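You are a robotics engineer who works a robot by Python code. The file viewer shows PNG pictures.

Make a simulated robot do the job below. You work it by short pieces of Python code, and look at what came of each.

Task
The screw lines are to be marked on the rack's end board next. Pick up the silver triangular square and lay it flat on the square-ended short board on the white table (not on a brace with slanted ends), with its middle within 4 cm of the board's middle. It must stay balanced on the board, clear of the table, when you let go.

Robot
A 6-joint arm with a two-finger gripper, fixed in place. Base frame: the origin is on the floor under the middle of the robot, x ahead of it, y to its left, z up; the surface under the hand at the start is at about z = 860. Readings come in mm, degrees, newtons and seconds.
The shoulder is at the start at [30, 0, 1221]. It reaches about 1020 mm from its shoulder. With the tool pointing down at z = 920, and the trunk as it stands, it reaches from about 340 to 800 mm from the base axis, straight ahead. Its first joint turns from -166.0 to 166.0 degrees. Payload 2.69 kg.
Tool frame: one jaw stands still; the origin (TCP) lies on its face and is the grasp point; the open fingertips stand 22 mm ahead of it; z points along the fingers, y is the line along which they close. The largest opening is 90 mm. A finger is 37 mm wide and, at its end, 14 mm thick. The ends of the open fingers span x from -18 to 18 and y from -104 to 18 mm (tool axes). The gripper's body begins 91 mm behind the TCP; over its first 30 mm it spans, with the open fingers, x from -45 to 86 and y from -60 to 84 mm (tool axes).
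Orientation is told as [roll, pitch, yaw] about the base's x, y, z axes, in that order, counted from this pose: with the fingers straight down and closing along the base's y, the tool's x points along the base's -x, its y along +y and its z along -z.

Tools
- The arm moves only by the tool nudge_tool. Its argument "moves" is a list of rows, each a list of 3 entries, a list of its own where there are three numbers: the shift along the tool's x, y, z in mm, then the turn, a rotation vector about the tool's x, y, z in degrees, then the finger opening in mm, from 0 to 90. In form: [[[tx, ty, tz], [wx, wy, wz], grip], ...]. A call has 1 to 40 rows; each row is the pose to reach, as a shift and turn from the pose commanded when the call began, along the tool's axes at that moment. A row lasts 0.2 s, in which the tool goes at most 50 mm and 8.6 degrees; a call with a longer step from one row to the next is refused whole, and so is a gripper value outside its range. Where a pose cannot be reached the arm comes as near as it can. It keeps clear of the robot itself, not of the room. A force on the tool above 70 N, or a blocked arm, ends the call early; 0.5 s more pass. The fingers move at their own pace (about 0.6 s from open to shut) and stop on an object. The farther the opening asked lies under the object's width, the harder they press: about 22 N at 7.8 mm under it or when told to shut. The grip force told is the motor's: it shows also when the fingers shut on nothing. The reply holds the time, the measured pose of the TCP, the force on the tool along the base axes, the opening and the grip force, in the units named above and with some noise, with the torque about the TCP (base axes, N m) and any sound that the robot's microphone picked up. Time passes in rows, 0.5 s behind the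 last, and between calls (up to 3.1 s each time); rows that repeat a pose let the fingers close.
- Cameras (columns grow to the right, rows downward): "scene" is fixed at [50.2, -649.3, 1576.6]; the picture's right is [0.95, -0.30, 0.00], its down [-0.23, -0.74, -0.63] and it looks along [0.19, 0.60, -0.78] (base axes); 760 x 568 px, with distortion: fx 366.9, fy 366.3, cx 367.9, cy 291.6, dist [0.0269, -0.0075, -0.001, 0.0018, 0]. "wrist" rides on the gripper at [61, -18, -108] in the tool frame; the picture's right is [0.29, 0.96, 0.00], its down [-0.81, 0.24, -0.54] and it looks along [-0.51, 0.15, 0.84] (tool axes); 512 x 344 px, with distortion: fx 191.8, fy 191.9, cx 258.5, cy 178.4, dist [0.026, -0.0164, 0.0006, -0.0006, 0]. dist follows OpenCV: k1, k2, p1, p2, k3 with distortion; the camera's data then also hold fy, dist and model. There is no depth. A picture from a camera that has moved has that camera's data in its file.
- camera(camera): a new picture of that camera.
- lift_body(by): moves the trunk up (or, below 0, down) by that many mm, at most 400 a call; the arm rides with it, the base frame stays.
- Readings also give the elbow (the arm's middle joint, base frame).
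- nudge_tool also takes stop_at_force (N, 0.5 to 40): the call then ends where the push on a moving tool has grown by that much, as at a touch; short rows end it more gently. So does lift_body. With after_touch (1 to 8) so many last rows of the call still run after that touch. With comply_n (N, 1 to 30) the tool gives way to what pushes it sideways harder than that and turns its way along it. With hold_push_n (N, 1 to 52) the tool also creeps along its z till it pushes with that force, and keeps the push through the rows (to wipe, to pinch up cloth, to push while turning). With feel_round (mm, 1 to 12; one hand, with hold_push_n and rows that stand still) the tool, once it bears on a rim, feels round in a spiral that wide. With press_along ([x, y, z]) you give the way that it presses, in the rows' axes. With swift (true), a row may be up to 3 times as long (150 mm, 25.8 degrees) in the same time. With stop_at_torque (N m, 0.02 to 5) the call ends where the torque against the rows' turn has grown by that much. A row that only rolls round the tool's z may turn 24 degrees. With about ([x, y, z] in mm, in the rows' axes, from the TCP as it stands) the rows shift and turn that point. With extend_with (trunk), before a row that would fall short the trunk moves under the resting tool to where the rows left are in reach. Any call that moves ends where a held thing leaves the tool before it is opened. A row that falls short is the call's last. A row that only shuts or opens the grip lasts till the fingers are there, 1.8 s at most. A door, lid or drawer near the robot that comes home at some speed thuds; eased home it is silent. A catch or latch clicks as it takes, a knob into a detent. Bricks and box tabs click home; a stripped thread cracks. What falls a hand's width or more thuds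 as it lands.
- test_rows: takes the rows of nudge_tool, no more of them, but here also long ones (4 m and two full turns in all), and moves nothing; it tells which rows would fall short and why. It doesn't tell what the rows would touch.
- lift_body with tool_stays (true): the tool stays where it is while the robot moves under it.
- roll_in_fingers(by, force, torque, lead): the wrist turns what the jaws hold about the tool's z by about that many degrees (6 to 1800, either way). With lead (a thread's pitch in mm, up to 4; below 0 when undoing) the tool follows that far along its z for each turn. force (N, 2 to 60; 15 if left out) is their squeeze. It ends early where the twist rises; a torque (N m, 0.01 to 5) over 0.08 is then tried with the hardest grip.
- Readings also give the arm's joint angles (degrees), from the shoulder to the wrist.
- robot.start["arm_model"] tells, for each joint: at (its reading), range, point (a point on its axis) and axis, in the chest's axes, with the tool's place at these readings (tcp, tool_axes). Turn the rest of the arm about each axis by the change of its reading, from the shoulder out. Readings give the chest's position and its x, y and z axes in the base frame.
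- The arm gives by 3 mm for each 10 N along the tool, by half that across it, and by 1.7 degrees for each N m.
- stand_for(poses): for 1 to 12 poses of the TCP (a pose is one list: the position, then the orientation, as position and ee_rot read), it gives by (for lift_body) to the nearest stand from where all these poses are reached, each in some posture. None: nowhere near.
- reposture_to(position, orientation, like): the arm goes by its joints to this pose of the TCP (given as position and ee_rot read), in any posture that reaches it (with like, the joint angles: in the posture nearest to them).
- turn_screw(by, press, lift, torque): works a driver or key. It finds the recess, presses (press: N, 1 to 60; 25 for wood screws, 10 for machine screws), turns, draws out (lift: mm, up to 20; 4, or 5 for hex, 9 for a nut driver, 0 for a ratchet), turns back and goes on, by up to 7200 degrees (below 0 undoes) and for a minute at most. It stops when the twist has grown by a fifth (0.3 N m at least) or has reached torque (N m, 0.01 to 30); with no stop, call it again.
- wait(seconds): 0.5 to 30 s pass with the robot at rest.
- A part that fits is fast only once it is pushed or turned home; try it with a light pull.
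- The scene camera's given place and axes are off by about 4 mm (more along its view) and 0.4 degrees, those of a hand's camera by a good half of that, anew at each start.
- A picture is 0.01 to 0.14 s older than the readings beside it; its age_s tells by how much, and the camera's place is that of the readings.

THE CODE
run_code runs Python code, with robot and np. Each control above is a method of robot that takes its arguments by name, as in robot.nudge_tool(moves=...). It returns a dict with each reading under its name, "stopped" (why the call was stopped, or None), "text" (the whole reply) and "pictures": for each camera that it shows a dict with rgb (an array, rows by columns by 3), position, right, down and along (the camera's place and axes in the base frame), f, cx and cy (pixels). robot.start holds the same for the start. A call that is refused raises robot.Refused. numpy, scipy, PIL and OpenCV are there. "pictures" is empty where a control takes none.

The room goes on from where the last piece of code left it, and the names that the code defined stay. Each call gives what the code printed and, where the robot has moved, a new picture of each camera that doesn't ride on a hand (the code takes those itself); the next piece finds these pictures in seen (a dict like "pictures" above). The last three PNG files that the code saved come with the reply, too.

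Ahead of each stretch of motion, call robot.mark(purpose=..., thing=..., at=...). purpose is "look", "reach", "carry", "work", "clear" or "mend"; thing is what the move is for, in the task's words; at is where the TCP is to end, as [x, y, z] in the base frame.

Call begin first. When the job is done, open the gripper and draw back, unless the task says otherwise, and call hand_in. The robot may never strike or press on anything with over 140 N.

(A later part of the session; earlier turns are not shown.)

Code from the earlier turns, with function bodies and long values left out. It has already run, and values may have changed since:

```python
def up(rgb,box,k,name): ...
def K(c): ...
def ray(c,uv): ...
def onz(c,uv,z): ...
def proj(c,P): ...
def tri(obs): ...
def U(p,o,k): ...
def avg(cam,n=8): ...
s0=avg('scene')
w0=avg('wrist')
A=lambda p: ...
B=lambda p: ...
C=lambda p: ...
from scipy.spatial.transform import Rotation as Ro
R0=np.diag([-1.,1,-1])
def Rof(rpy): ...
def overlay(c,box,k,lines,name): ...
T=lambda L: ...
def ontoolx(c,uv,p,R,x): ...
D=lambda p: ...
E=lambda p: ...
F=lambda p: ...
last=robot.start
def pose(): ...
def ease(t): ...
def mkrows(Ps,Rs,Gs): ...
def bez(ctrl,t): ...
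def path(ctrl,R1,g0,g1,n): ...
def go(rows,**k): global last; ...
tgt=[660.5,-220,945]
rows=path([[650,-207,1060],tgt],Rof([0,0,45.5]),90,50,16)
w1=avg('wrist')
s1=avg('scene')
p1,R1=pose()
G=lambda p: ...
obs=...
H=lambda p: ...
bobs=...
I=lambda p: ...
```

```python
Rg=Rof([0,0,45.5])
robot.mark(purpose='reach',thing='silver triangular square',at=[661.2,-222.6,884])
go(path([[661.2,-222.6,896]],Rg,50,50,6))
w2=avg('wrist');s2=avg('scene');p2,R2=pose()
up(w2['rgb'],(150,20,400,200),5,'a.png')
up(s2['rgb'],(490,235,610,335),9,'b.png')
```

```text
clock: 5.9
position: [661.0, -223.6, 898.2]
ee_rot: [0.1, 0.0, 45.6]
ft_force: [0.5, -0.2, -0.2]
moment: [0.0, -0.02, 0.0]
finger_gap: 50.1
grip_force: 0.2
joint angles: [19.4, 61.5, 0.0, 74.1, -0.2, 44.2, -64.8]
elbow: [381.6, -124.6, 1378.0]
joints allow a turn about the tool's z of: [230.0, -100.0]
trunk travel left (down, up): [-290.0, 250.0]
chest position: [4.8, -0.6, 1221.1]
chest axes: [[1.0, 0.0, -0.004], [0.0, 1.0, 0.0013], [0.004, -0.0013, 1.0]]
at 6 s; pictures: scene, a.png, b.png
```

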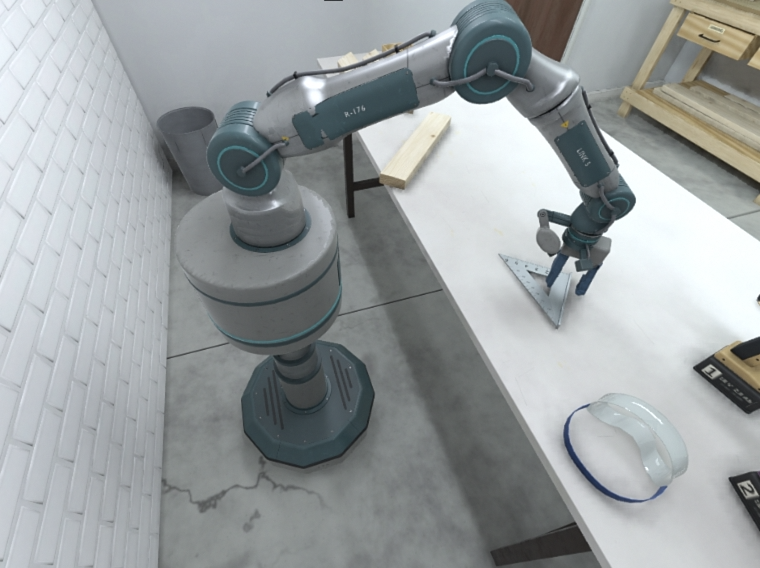

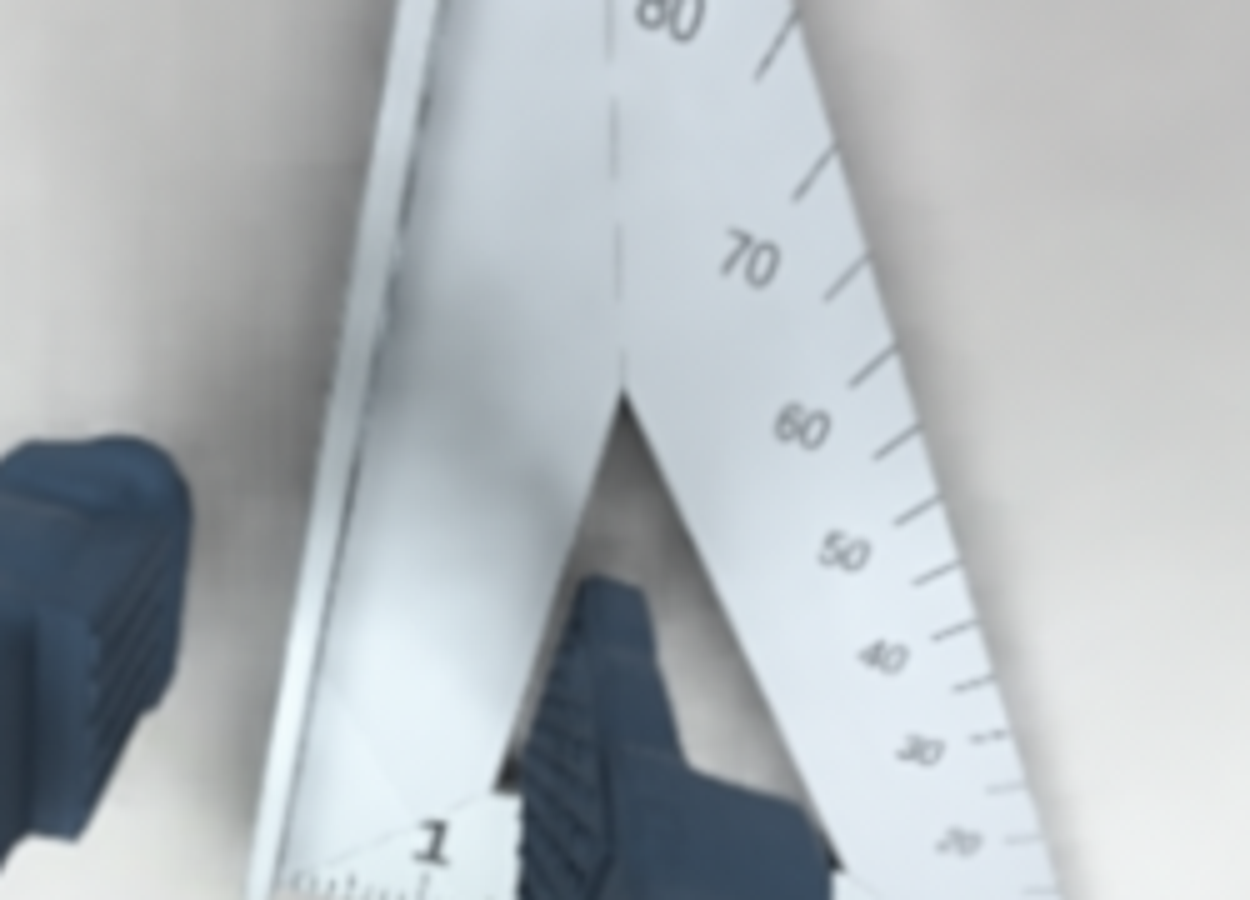

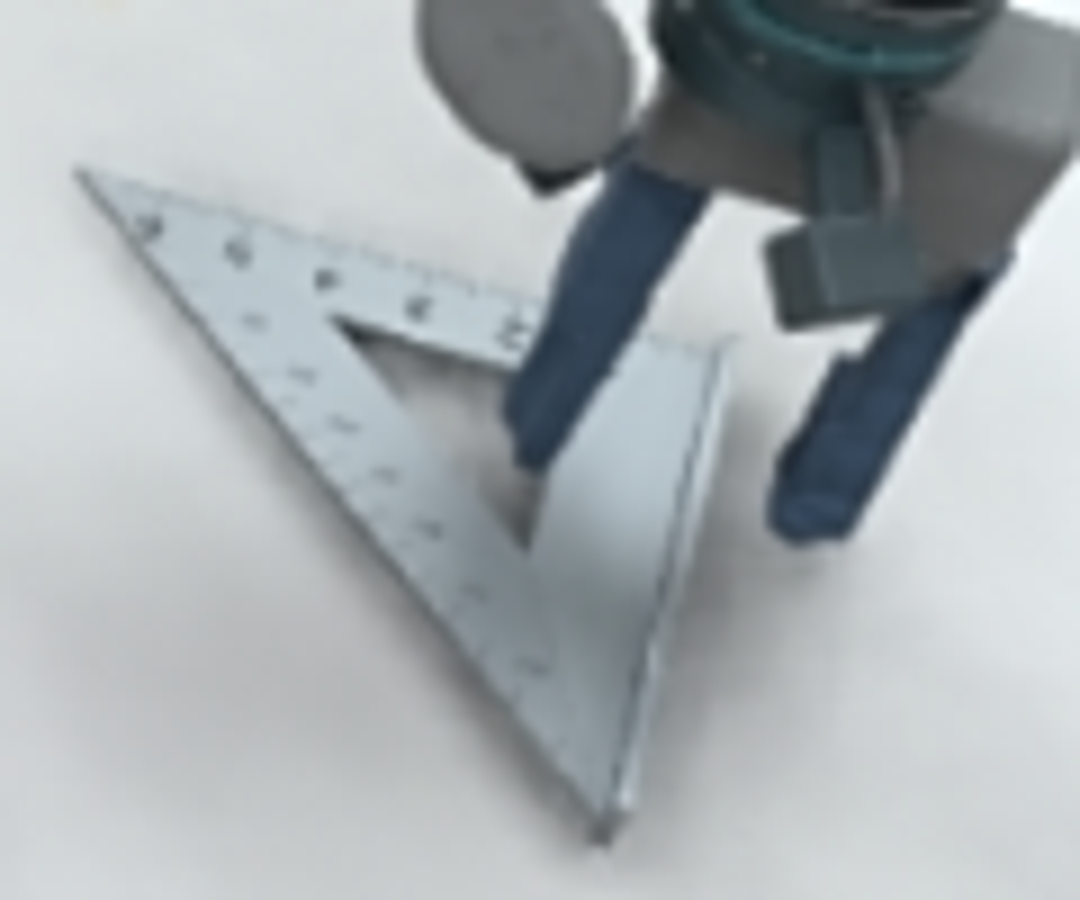

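```python
J=lambda p:U(p,(150,20),5)
a=tri([(w1,I((364,651))),(w2,J((492,791)))]);b=tri([(w1,I((503,178))),(w2,J((623,384)))])
print(a,b,w2['position'],p2+R2@np.array([61,-18,-108]))
for z in (862,865,868,871):
    a=onz(w2,J((492,791)),z);b=onz(w2,J((623,384)),z);c=onz(w2,J((848,873)),z-3)
    print(z,R2.T@(a-p2),R2.T@(b-p2),np.linalg.norm(a-b).round(1),np.linalg.norm(a-c).round(1))
```

```text
(array([ 680.1, -207.5,  870.6]), [np.float64(0.65), np.float64(0.8)]) (array([ 633.6, -257. ,  888.7]), [np.float64(0.31), np.float64(0.41)]) [ 632.4 -277.9 1005.2] [ 631.3 -279.9 1006.2]
862 [-29.9  -0.8  36.2] [39.7 -0.5 36.2] 69.6 69.9
865 [-28.1  -1.1  33.2] [40.1 -0.9 33.2] 68.1 68.5
868 [-26.2  -1.5  30.2] [40.5 -1.2 30.2] 66.7 67.1
871 [-24.4  -1.8  27.2] [40.9 -1.6 27.2] 65.2 65.6
at 6 s; pictures: none, as the robot has not moved
```

```python
zs=[4,8,11,13,15,16.5,18,19.5,21,22.5,24]
rows=[[[0,1.2,z],[0,0,0],50] for z in zs]
go(rows,stop_at_force=2.5)
w3=avg('wrist');s3=avg('scene');p3,R3=pose()
up(w3['rgb'],(150,20,400,220),5,'a.png')
up(s3['rgb'],(490,235,610,335),9,'b.png')
```

```text
clock: 8.0
position: [662.1, -221.5, 883.0]
ee_rot: [0.1, 0.0, 45.6]
ft_force: [-0.6, 0.2, 0.4]
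moment: [-0.01, 0.01, 0.01]
finger_gap: 50.1
grip_force: 0.1
joint angles: [19.3, 63.1, 0.0, 73.7, -0.2, 43.0, -64.6]
elbow: [388.6, -123.1, 1369.9]
joints allow a turn about the tool's z of: [230.0, -100.0]
trunk travel left (down, up): [-290.0, 250.0]
chest position: [4.8, -0.6, 1221.1]
chest axes: [[1.0, 0.0, -0.0039], [0.0, 1.0, 0.0012], [0.0039, -0.0012, 1.0]]
stopped in row 8: the force on the tool changed by as much as was asked; the commanded pose now lies on the row's line, as far along as the tool got
at 8 s; pictures: scene, a.png, b.png
```

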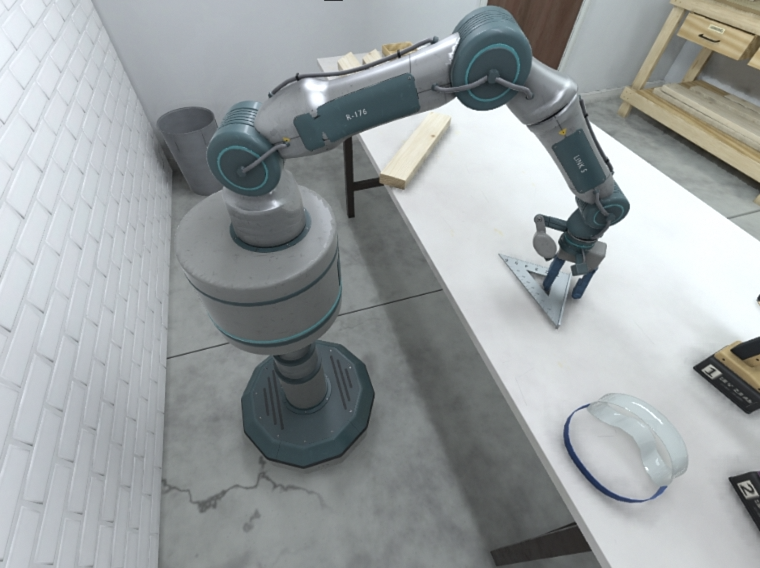

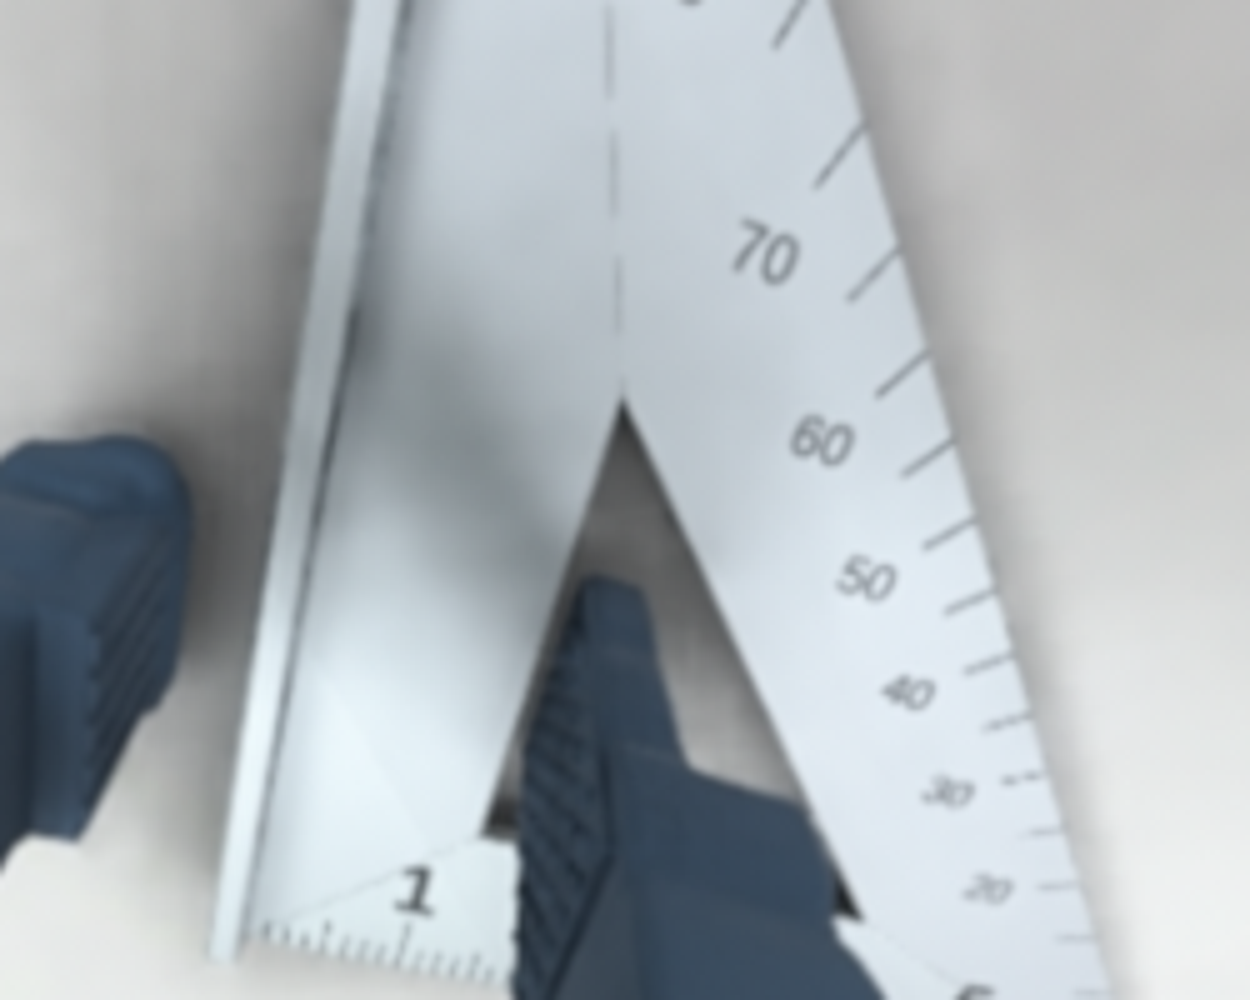

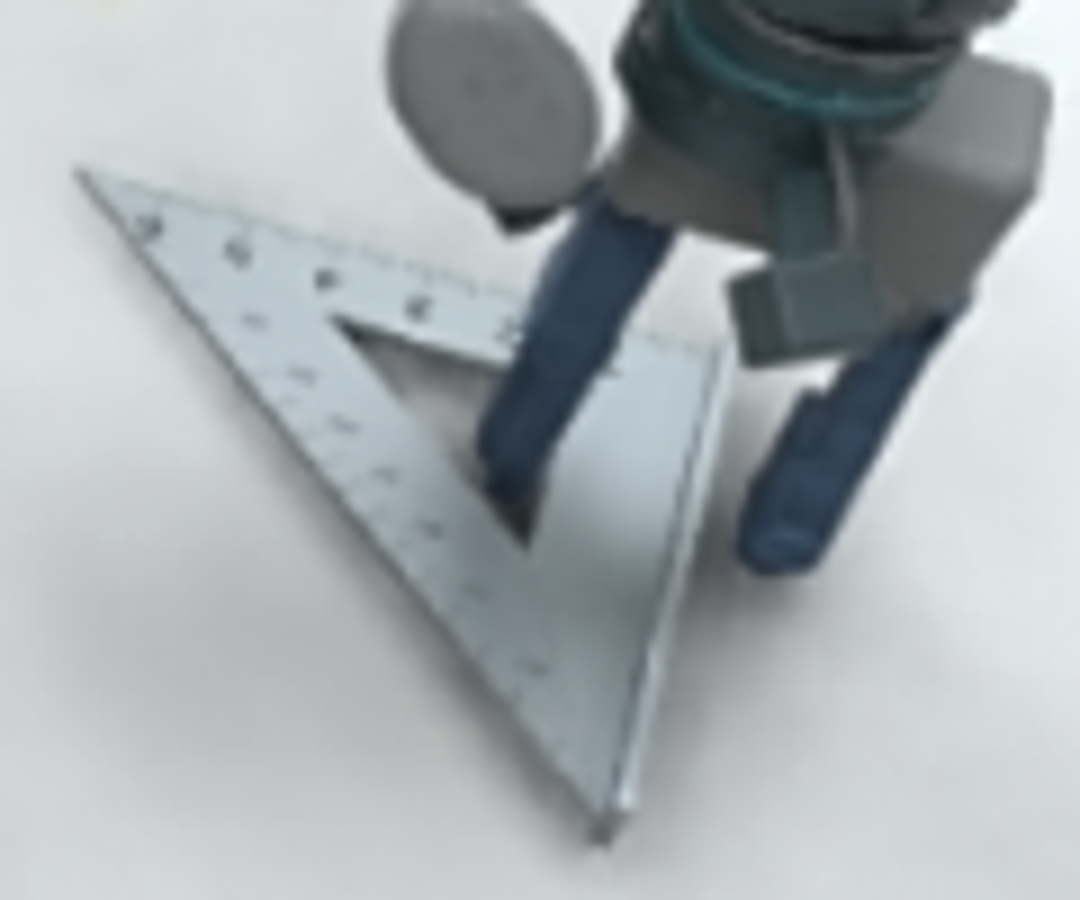

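```python
rows=[[[0,-1,1.0*-1],[0,0,0],45],[[0,-1.8,-1.5],[0,0,0],40],[[0,-1.8,-1.5],[0,0,0],35],[[0,-1.8,-1.5],[0,0,0],29],[[0,-1.8,-1.5],[0,0,0],20]]
go(rows)
w4=avg('wrist');s4=avg('scene');p4,R4=pose()
up(w4['rgb'],(150,20,400,220),5,'a.png')
up(s4['rgb'],(490,235,610,335),9,'b.png')
```

```text
clock: 9.5
position: [662.6, -221.8, 881.8]
ee_rot: [0.1, 0.4, 45.5]
ft_force: [-1.3, -0.3, 0.9]
mean force: [-0.25, -0.57, 1.17]
moment: [-0.13, -0.01, -0.05]
finger_gap: 36.6
grip_force: 21.2
joint angles: [19.2, 63.4, 0.0, 72.9, -0.6, 43.8, -64.3]
elbow: [389.5, -126.0, 1366.1]
joints allow a turn about the tool's z of: [230.0, -100.0]
trunk travel left (down, up): [-290.0, 250.0]
chest position: [4.5, -0.6, 1221.1]
chest axes: [[1.0, 0.0, -0.0037], [0.0, 1.0, 0.0012], [0.0037, -0.0012, 1.0]]
at 10 s; pictures: scene, a.png, b.png
```

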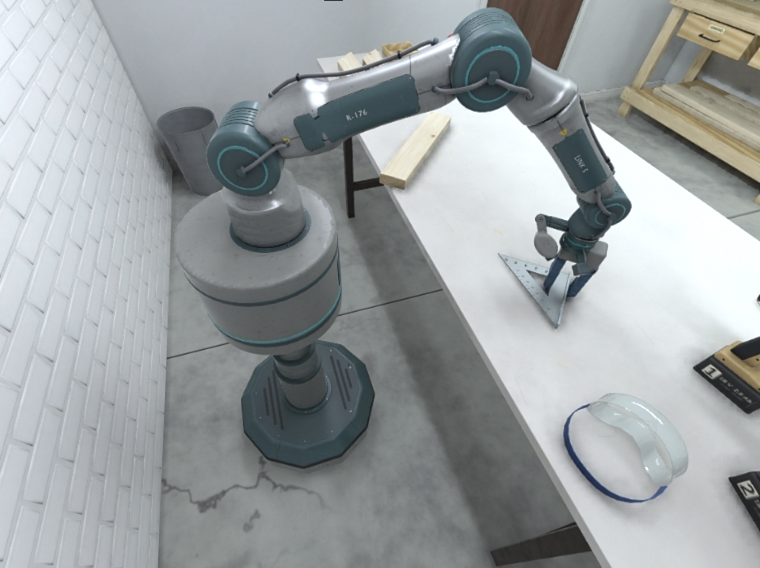

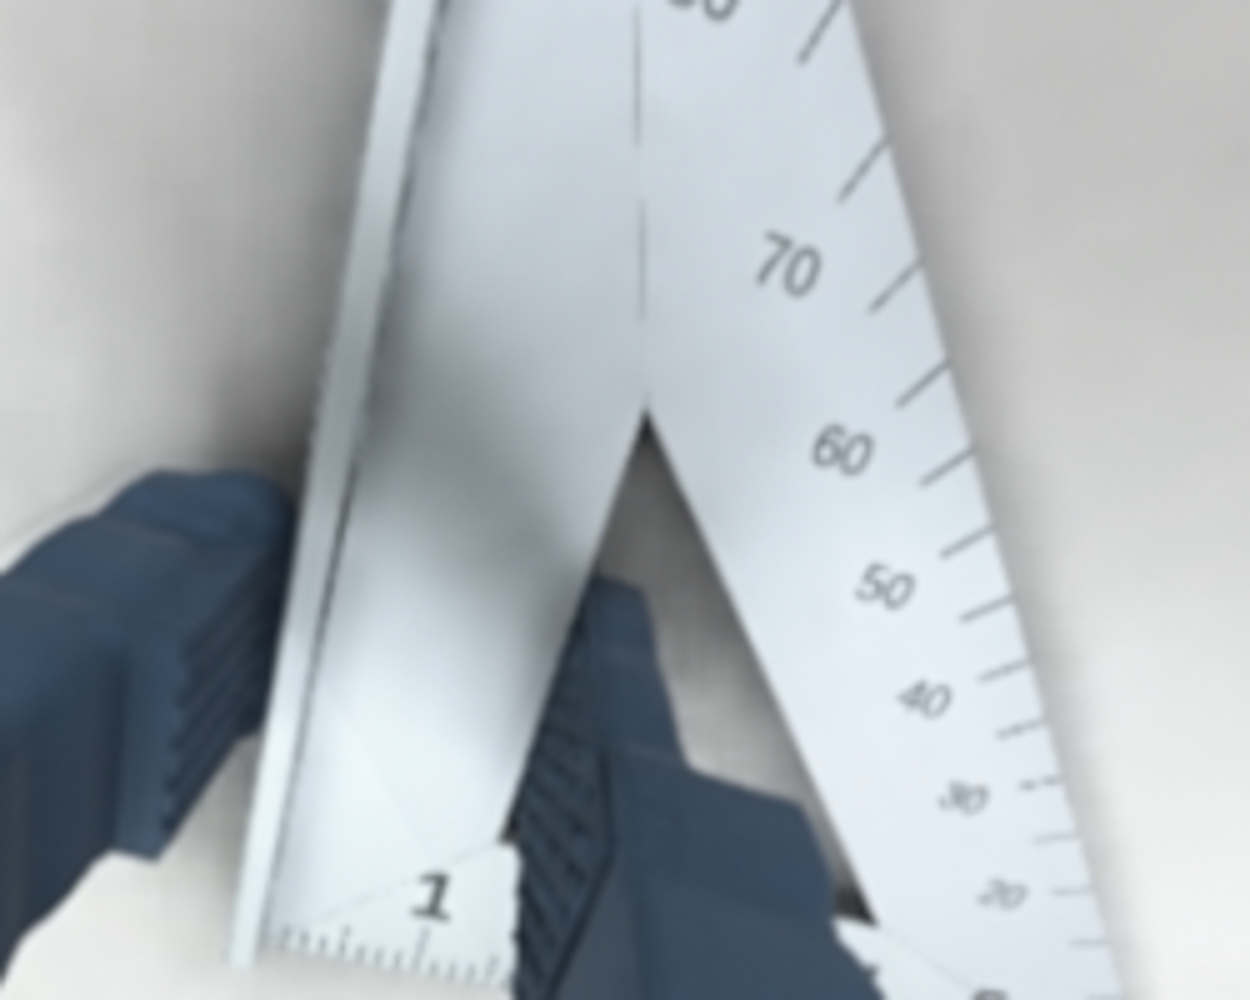

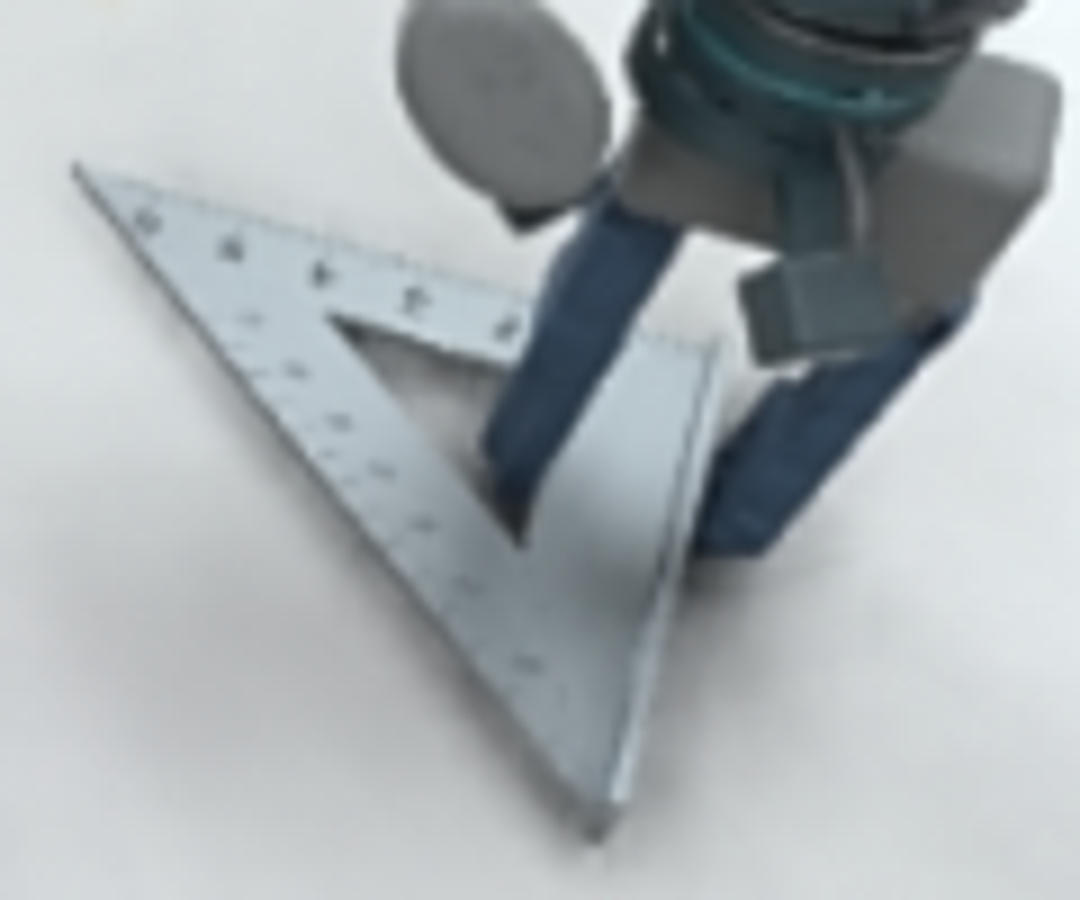

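```python
print(robot.stand_for(poses=[[616,445,965,0,0,46.5],[616,445,915,1.8,1.8,46.5],[600,430,1030,0,0,46.5]])['text'])
robot.mark(purpose='carry',thing='silver triangular square',at=[616,445,921])
go(path([[662.5,-221.8,915],[662,-212,945]],Rg,20,20,7))
w5=avg('wrist');s5=avg('scene');p5,R5=pose()
up(w5['rgb'],(150,20,400,220),5,'a.png')
up(s5['rgb'],(490,205,630,325),8,'b.png')
up(np.concatenate([w4['rgb'][:280,130:450],w5['rgb'][:280,130:450]],1),None,2.5,'c.png')
```

```text
by: None
clock: 11.4
position: [661.0, -212.8, 946.5]
ee_rot: [0.2, 0.0, 45.5]
ft_force: [0.3, 0.7, -2.4]
moment: [0.05, -0.05, 0.02]
finger_gap: 36.6
grip_force: 21.5
joint angles: [18.7, 56.5, 0.0, 76.1, 0.1, 47.4, -64.3]
elbow: [372.1, -117.1, 1412.6]
joints allow a turn about the tool's z of: [230.0, -100.0]
trunk travel left (down, up): [-290.0, 250.0]
chest position: [5.0, -0.6, 1221.1]
chest axes: [[1.0, 0.0, -0.0041], [0.0, 1.0, 0.0013], [0.0041, -0.0013, 1.0]]
at 11 s; pictures: scene, a.png, b.png, c.png
```

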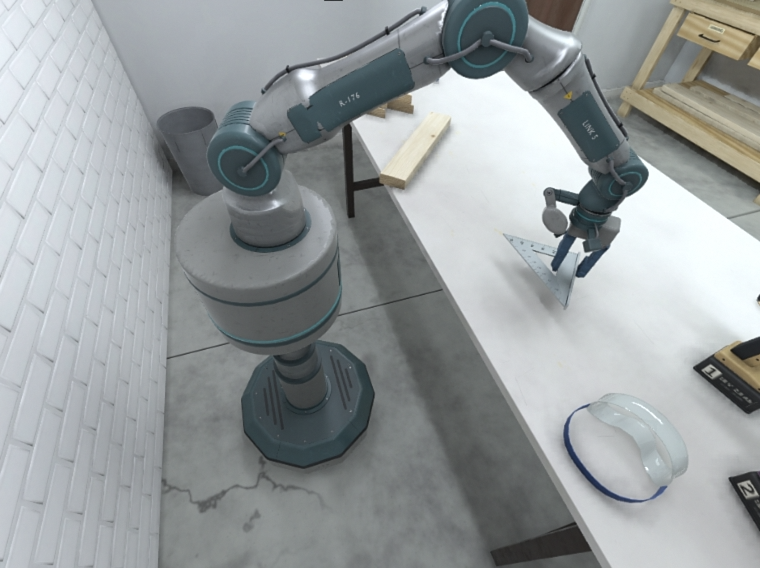

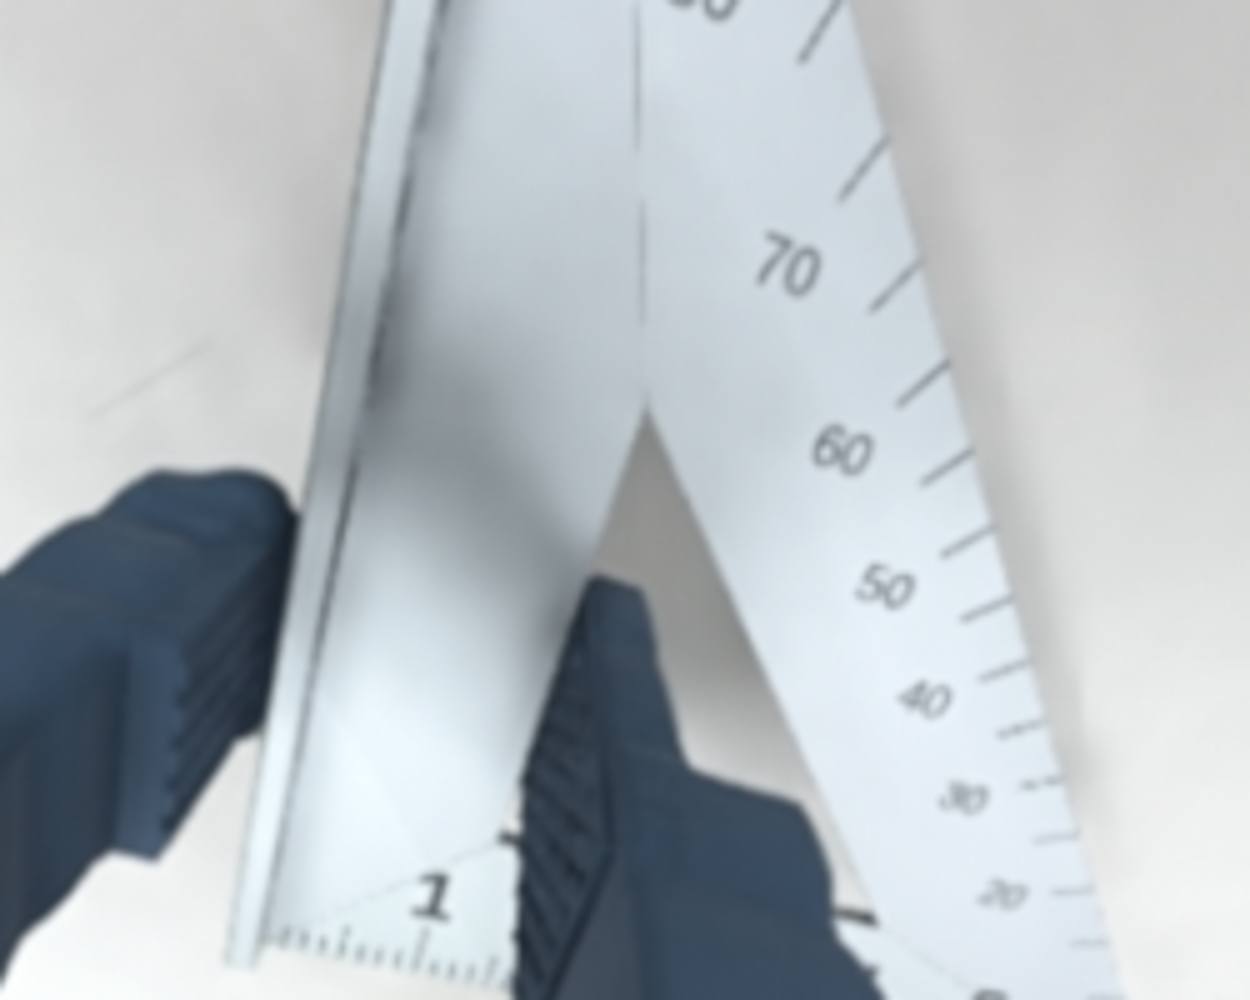

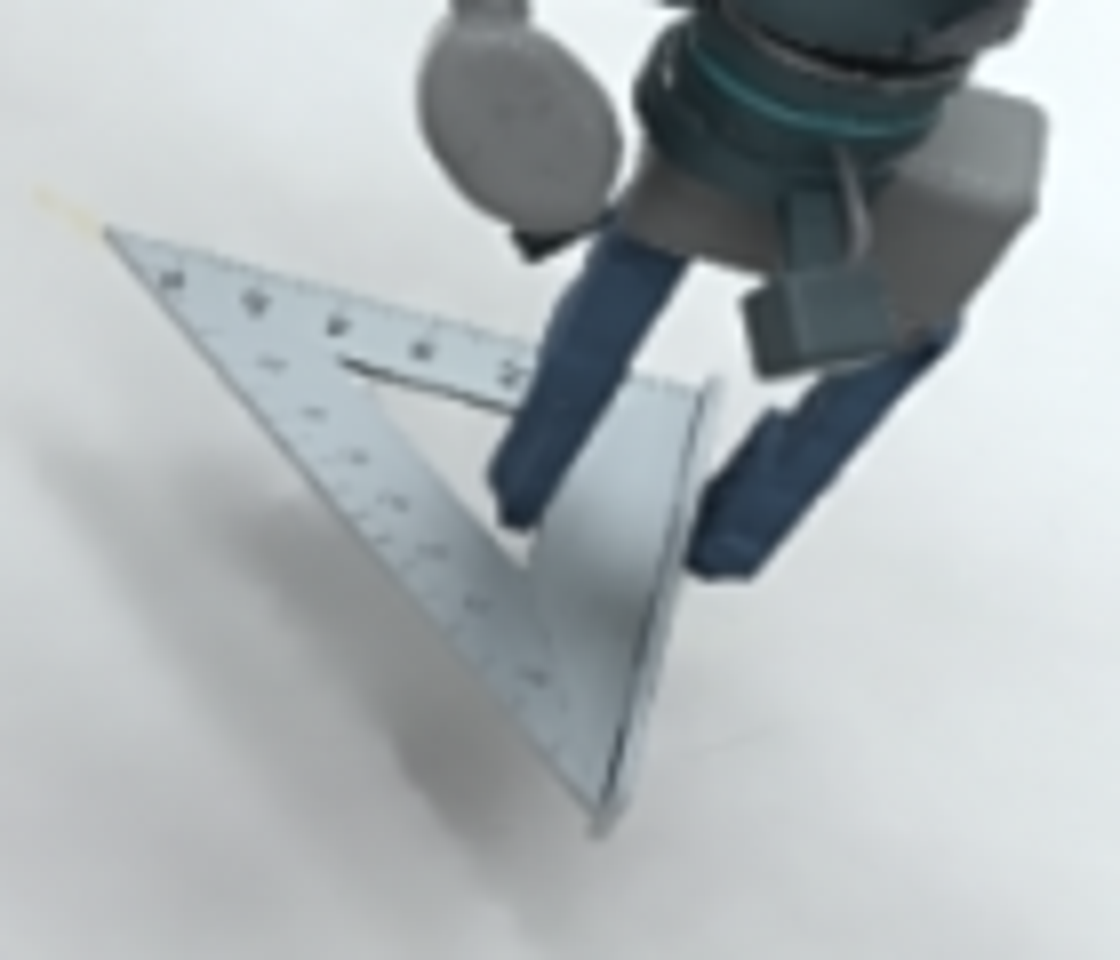

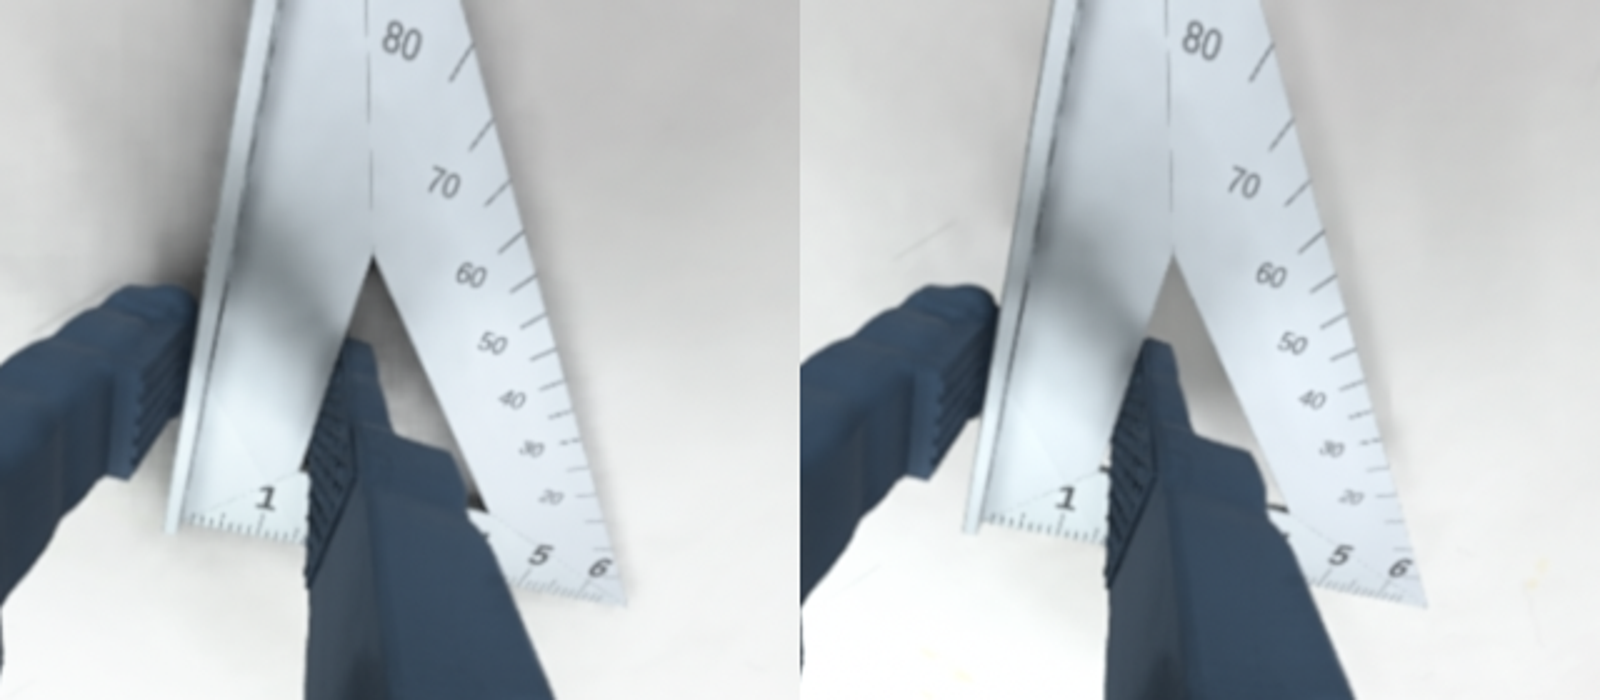

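```python
for ps in [[616,445,965,0,0,46.5],[616,445,945,0,0,46.5],[616,445,918,0,0,46.5],[616,445,918,2.3,0,46.5],[616,445,950,2.3,0,46.5],[600,430,1030,0,0,46.5]]:
    print(ps,robot.stand_for(poses=[ps])['text'])
ub=np.array([np.cos(np.radians(46.5)),np.sin(np.radians(46.5)),0]);nb=np.array([-ub[1],ub[0],0])
Rp=Ro.from_rotvec(ub*np.radians(2.5)).as_matrix()@Rof([0,0,46.5])
for z in (955,945,915):
    rows=path([[650,-50,985],[625,330,975],[616,445,z]],Rp,20,20,26)
    print(z,robot.test_rows(moves=rows)['text'])
```

```text
[616, 445, 965, 0, 0, 46.5] by: 0.0
[616, 445, 945, 0, 0, 46.5] by: 0.0
[616, 445, 918, 0, 0, 46.5] by: 0.0
[616, 445, 918, 2.3, 0, 46.5] by: 0.0
[616, 445, 950, 2.3, 0, 46.5] by: 0.0
[600, 430, 1030, 0, 0, 46.5] by: 0.0
955 every row is in reach
945 every row is in reach
915 every row is in reach
at 11 s; pictures: scene
```

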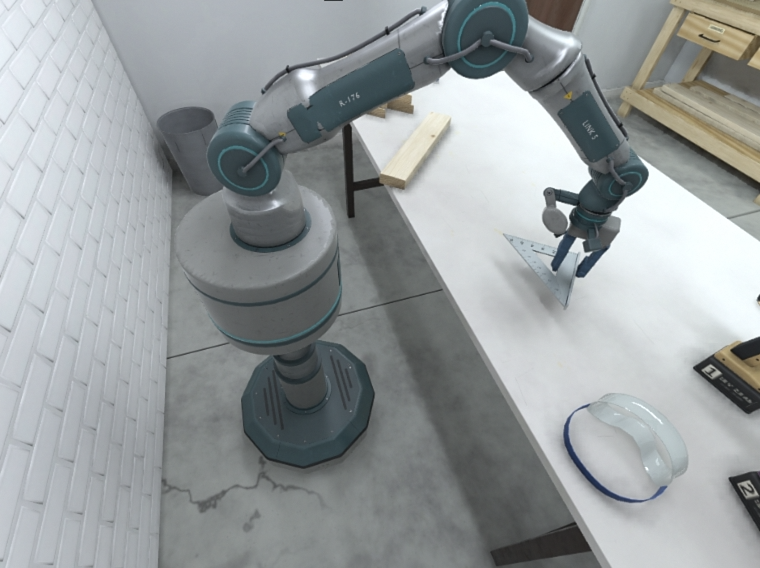

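```python
print(onz(s0,G((425,232)),860),onz(s0,G((200,268)),860),onz(w0,C((1155,625)),860))
print('tip',np.array([616,445,920])+Rp@np.array([-55,146,20]))
print(Ro.from_matrix(Rp@R0.T).as_euler('xyz',degrees=True))
```

```text
[676.2 733.1 860. ] [555.4 732.9 860. ] [671.4 729.7 860. ]
tip [547.4 585.9 906.4]
[ 2.5  0.  46.5]
at 11 s; pictures: none, as the robot has not moved
```

```python
robot.mark(purpose='carry',thing='silver triangular square',at=[616,445,921])
rows=path([[650,-50,985],[625,330,980],[616,445,948]],Rp,20,20,28)
print(np.linalg.norm(np.diff([r[0] for r in rows],axis=0),axis=1).max())
go(rows)
w6=avg('wrist');s6=avg('scene');p6,R6=pose()
bd=[(457,259,898),(394,319,898),(710,648,898),(768,589,898),(457,259,898)]
overlay(w6,(0,0,512,344),2.5,[(bd,'red'),([(582,454,898)],'red')],'a.png')
up(s6['rgb'],(360,85,490,200),8,'b.png')
```

```text
43.81325204097755
clock: 13.4
position: [652.7, -74.9, 966.6]
ee_rot: [-0.1, 0.4, 45.4]
ft_force: [0.6, -0.2, -0.2]
moment: [-0.07, -0.01, 0.01]
finger_gap: 19.8
grip_force: 0.1
joint angles: [6.9, 50.0, 0.0, 86.3, -0.4, 43.5, -52.1]
elbow: [362.8, -38.5, 1451.9]
joints allow a turn about the tool's z of: [220.0, -120.0]
trunk travel left (down, up): [-290.0, 250.0]
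chest position: [4.6, -0.1, 1220.4]
chest axes: [[1.0, -0.0002, -0.0037], [0.0002, 1.0, -0.0004], [0.0037, 0.0004, 1.0]]
stopped in row 9: the held thing left the tool; the commanded pose is now the measured one
at 13 s; pictures: scene, a.png, b.png
```

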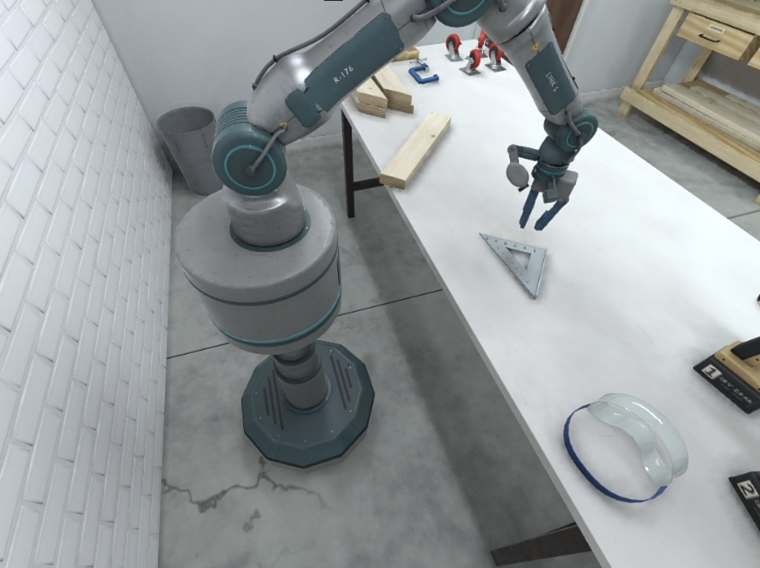

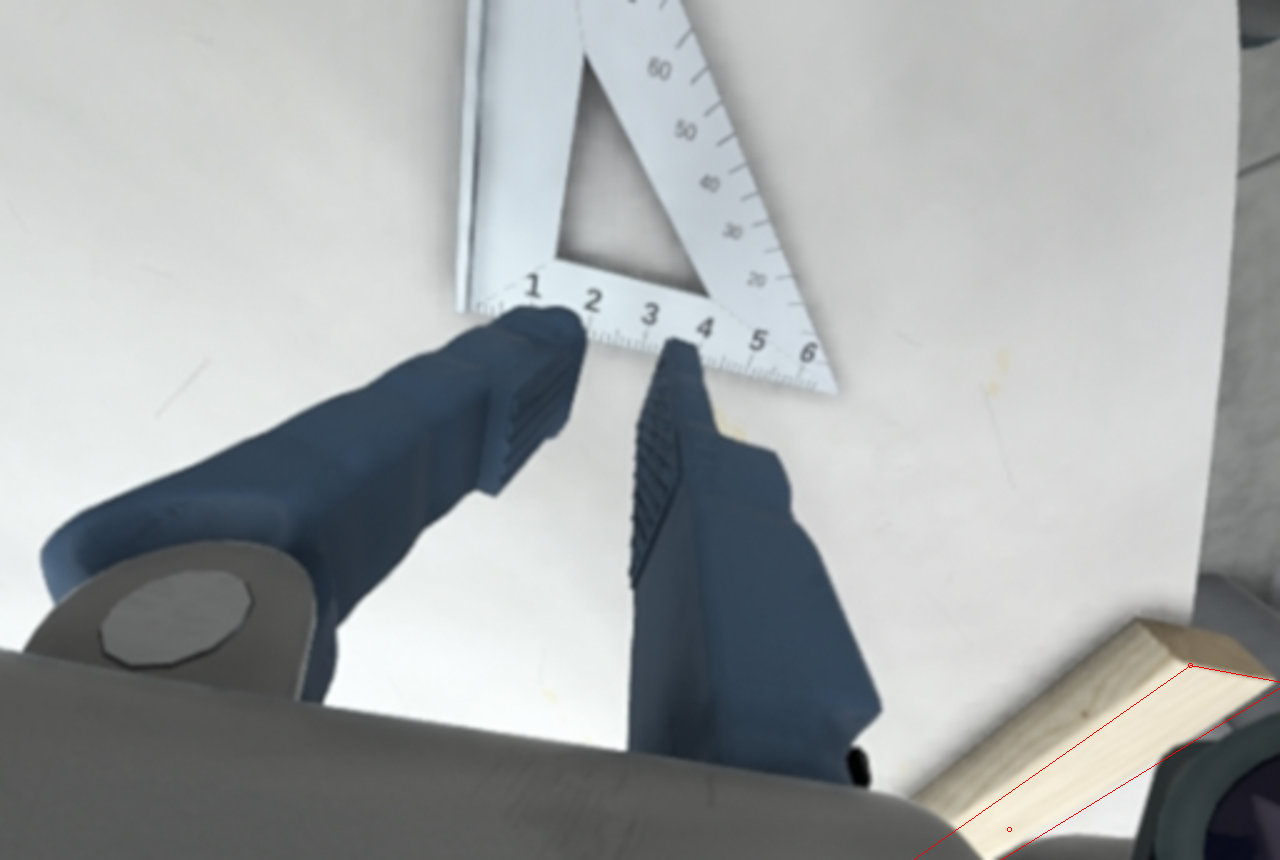

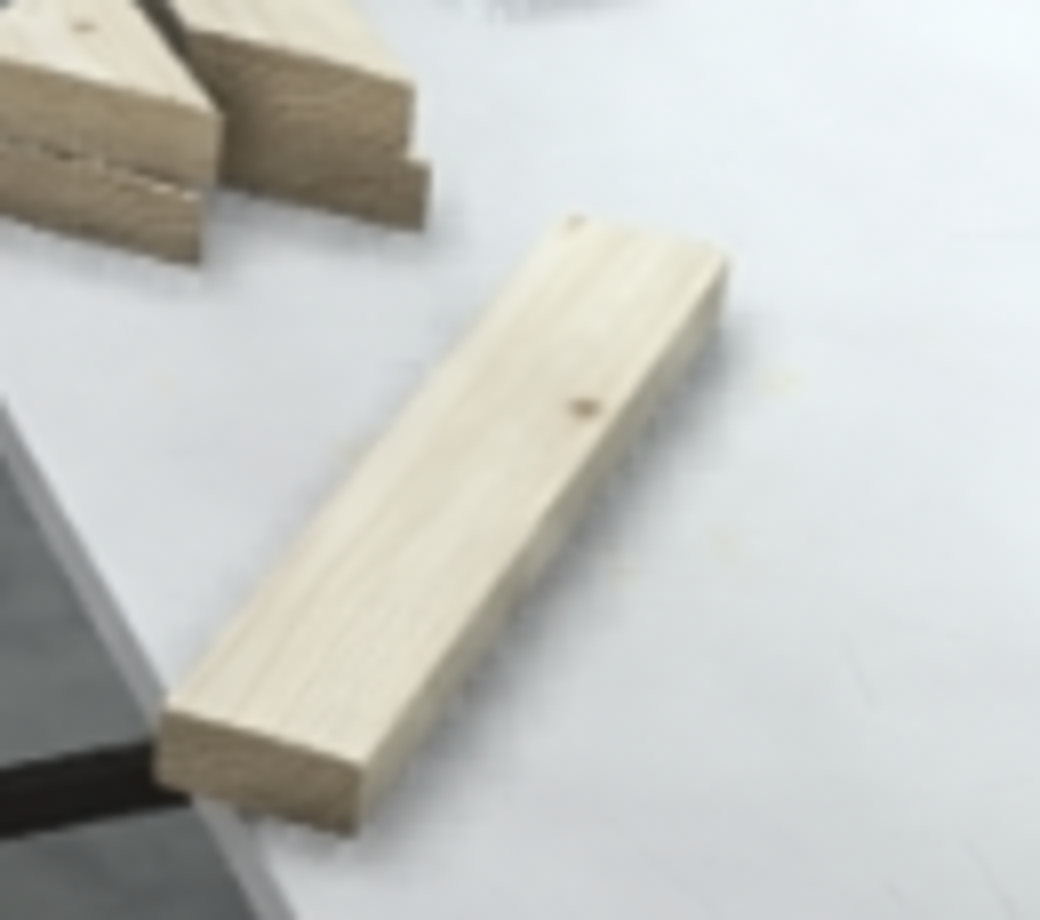

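```python
up(w6['rgb'],(170,0,350,170),6,'a.png')
up(s6['rgb'],(465,215,565,310),10,'b.png')
for z in (866,868,870):
    a=onz(w6,C((555,259)),z);b=onz(w6,C((585,50)),z);c=onz(w6,C((712,298)),z-3)
    u=(a-b)/np.linalg.norm(a-b);n=np.array([-u[1],u[0],0])
    print(z,a,b,c,np.linalg.norm(a-b).round(1),np.linalg.norm(a-c).round(1),np.degrees(np.arctan2(u[1],u[0])).round(1),np.degrees(np.arctan2(*(c-a)[[1,0]])).round(1),'grasp',a-31*u+2.5*n)
# how the square sat in the hand
def ontoolz(c,uv,p,R,z):
    o=R.T@(c['position']-p);d=R.T@ray(c,uv); return o+d*(z-o[2])/d[2]
for z in (10,13,16,19):
    a=ontoolz(w5,J((497,840)),p5,R5,z);b=ontoolz(w5,J((646,404)),p5,R5,z);c=ontoolz(w5,J((880,926)),p5,R5,z+3)
    f=ontoolz(w5,J((222,966)),p5,R5,z-9);f2=ontoolz(w5,J((386,2)),p5,R5,z-9)
    print(z,a,b,c,np.linalg.norm(a-b).round(1),f,f2)
g=np.clip((w5['rgb'].astype(float)/255)**0.55*255,0,255).astype(np.uint8)
up(g,(170,95,310,225),8,'c.png')
```

```text
866 [ 676.3 -114.   866. ] [ 630.2 -164.8  866. ] [625.5 -68.4 863. ] 68.6 68.3 47.7 138.1 grasp [ 653.6 -135.3  866. ]
868 [ 675.8 -114.2  868. ] [ 630.1 -164.4  868. ] [625.5 -69.  865. ] 67.9 67.7 47.7 138.1 grasp [ 653.1 -135.4  868. ]
870 [ 675.3 -114.4  870. ] [ 630.1 -164.1  870. ] [625.5 -69.6 867. ] 67.3 67.0 47.7 138.1 grasp [ 652.6 -135.6  870. ]
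10 [-19.9  -2.7  10. ] [44.5 -2.3 10. ] [-20.5  62.1  13. ] 64.4 [-48.  -37.7   1. ] [ 70.4 -36.8   1. ]
13 [-21.9  -2.3  13. ] [44.  -1.9 13. ] [-22.5  64.1  16. ] 66.0 [-51.  -38.2   4. ] [ 70.6 -37.3   4. ]
16 [-24.   -1.8  16. ] [43.6 -1.4 16. ] [-24.6  66.2  19. ] 67.6 [-54.  -38.7   7. ] [ 70.8 -37.8   7. ]
19 [-26.1  -1.4  19. ] [43.2 -1.  19. ] [-26.6  68.2  22. ] 69.3 [-57.  -39.2  10. ] [ 71.1 -38.2  10. ]
at 13 s; pictures: a.png, b.png, c.png
```

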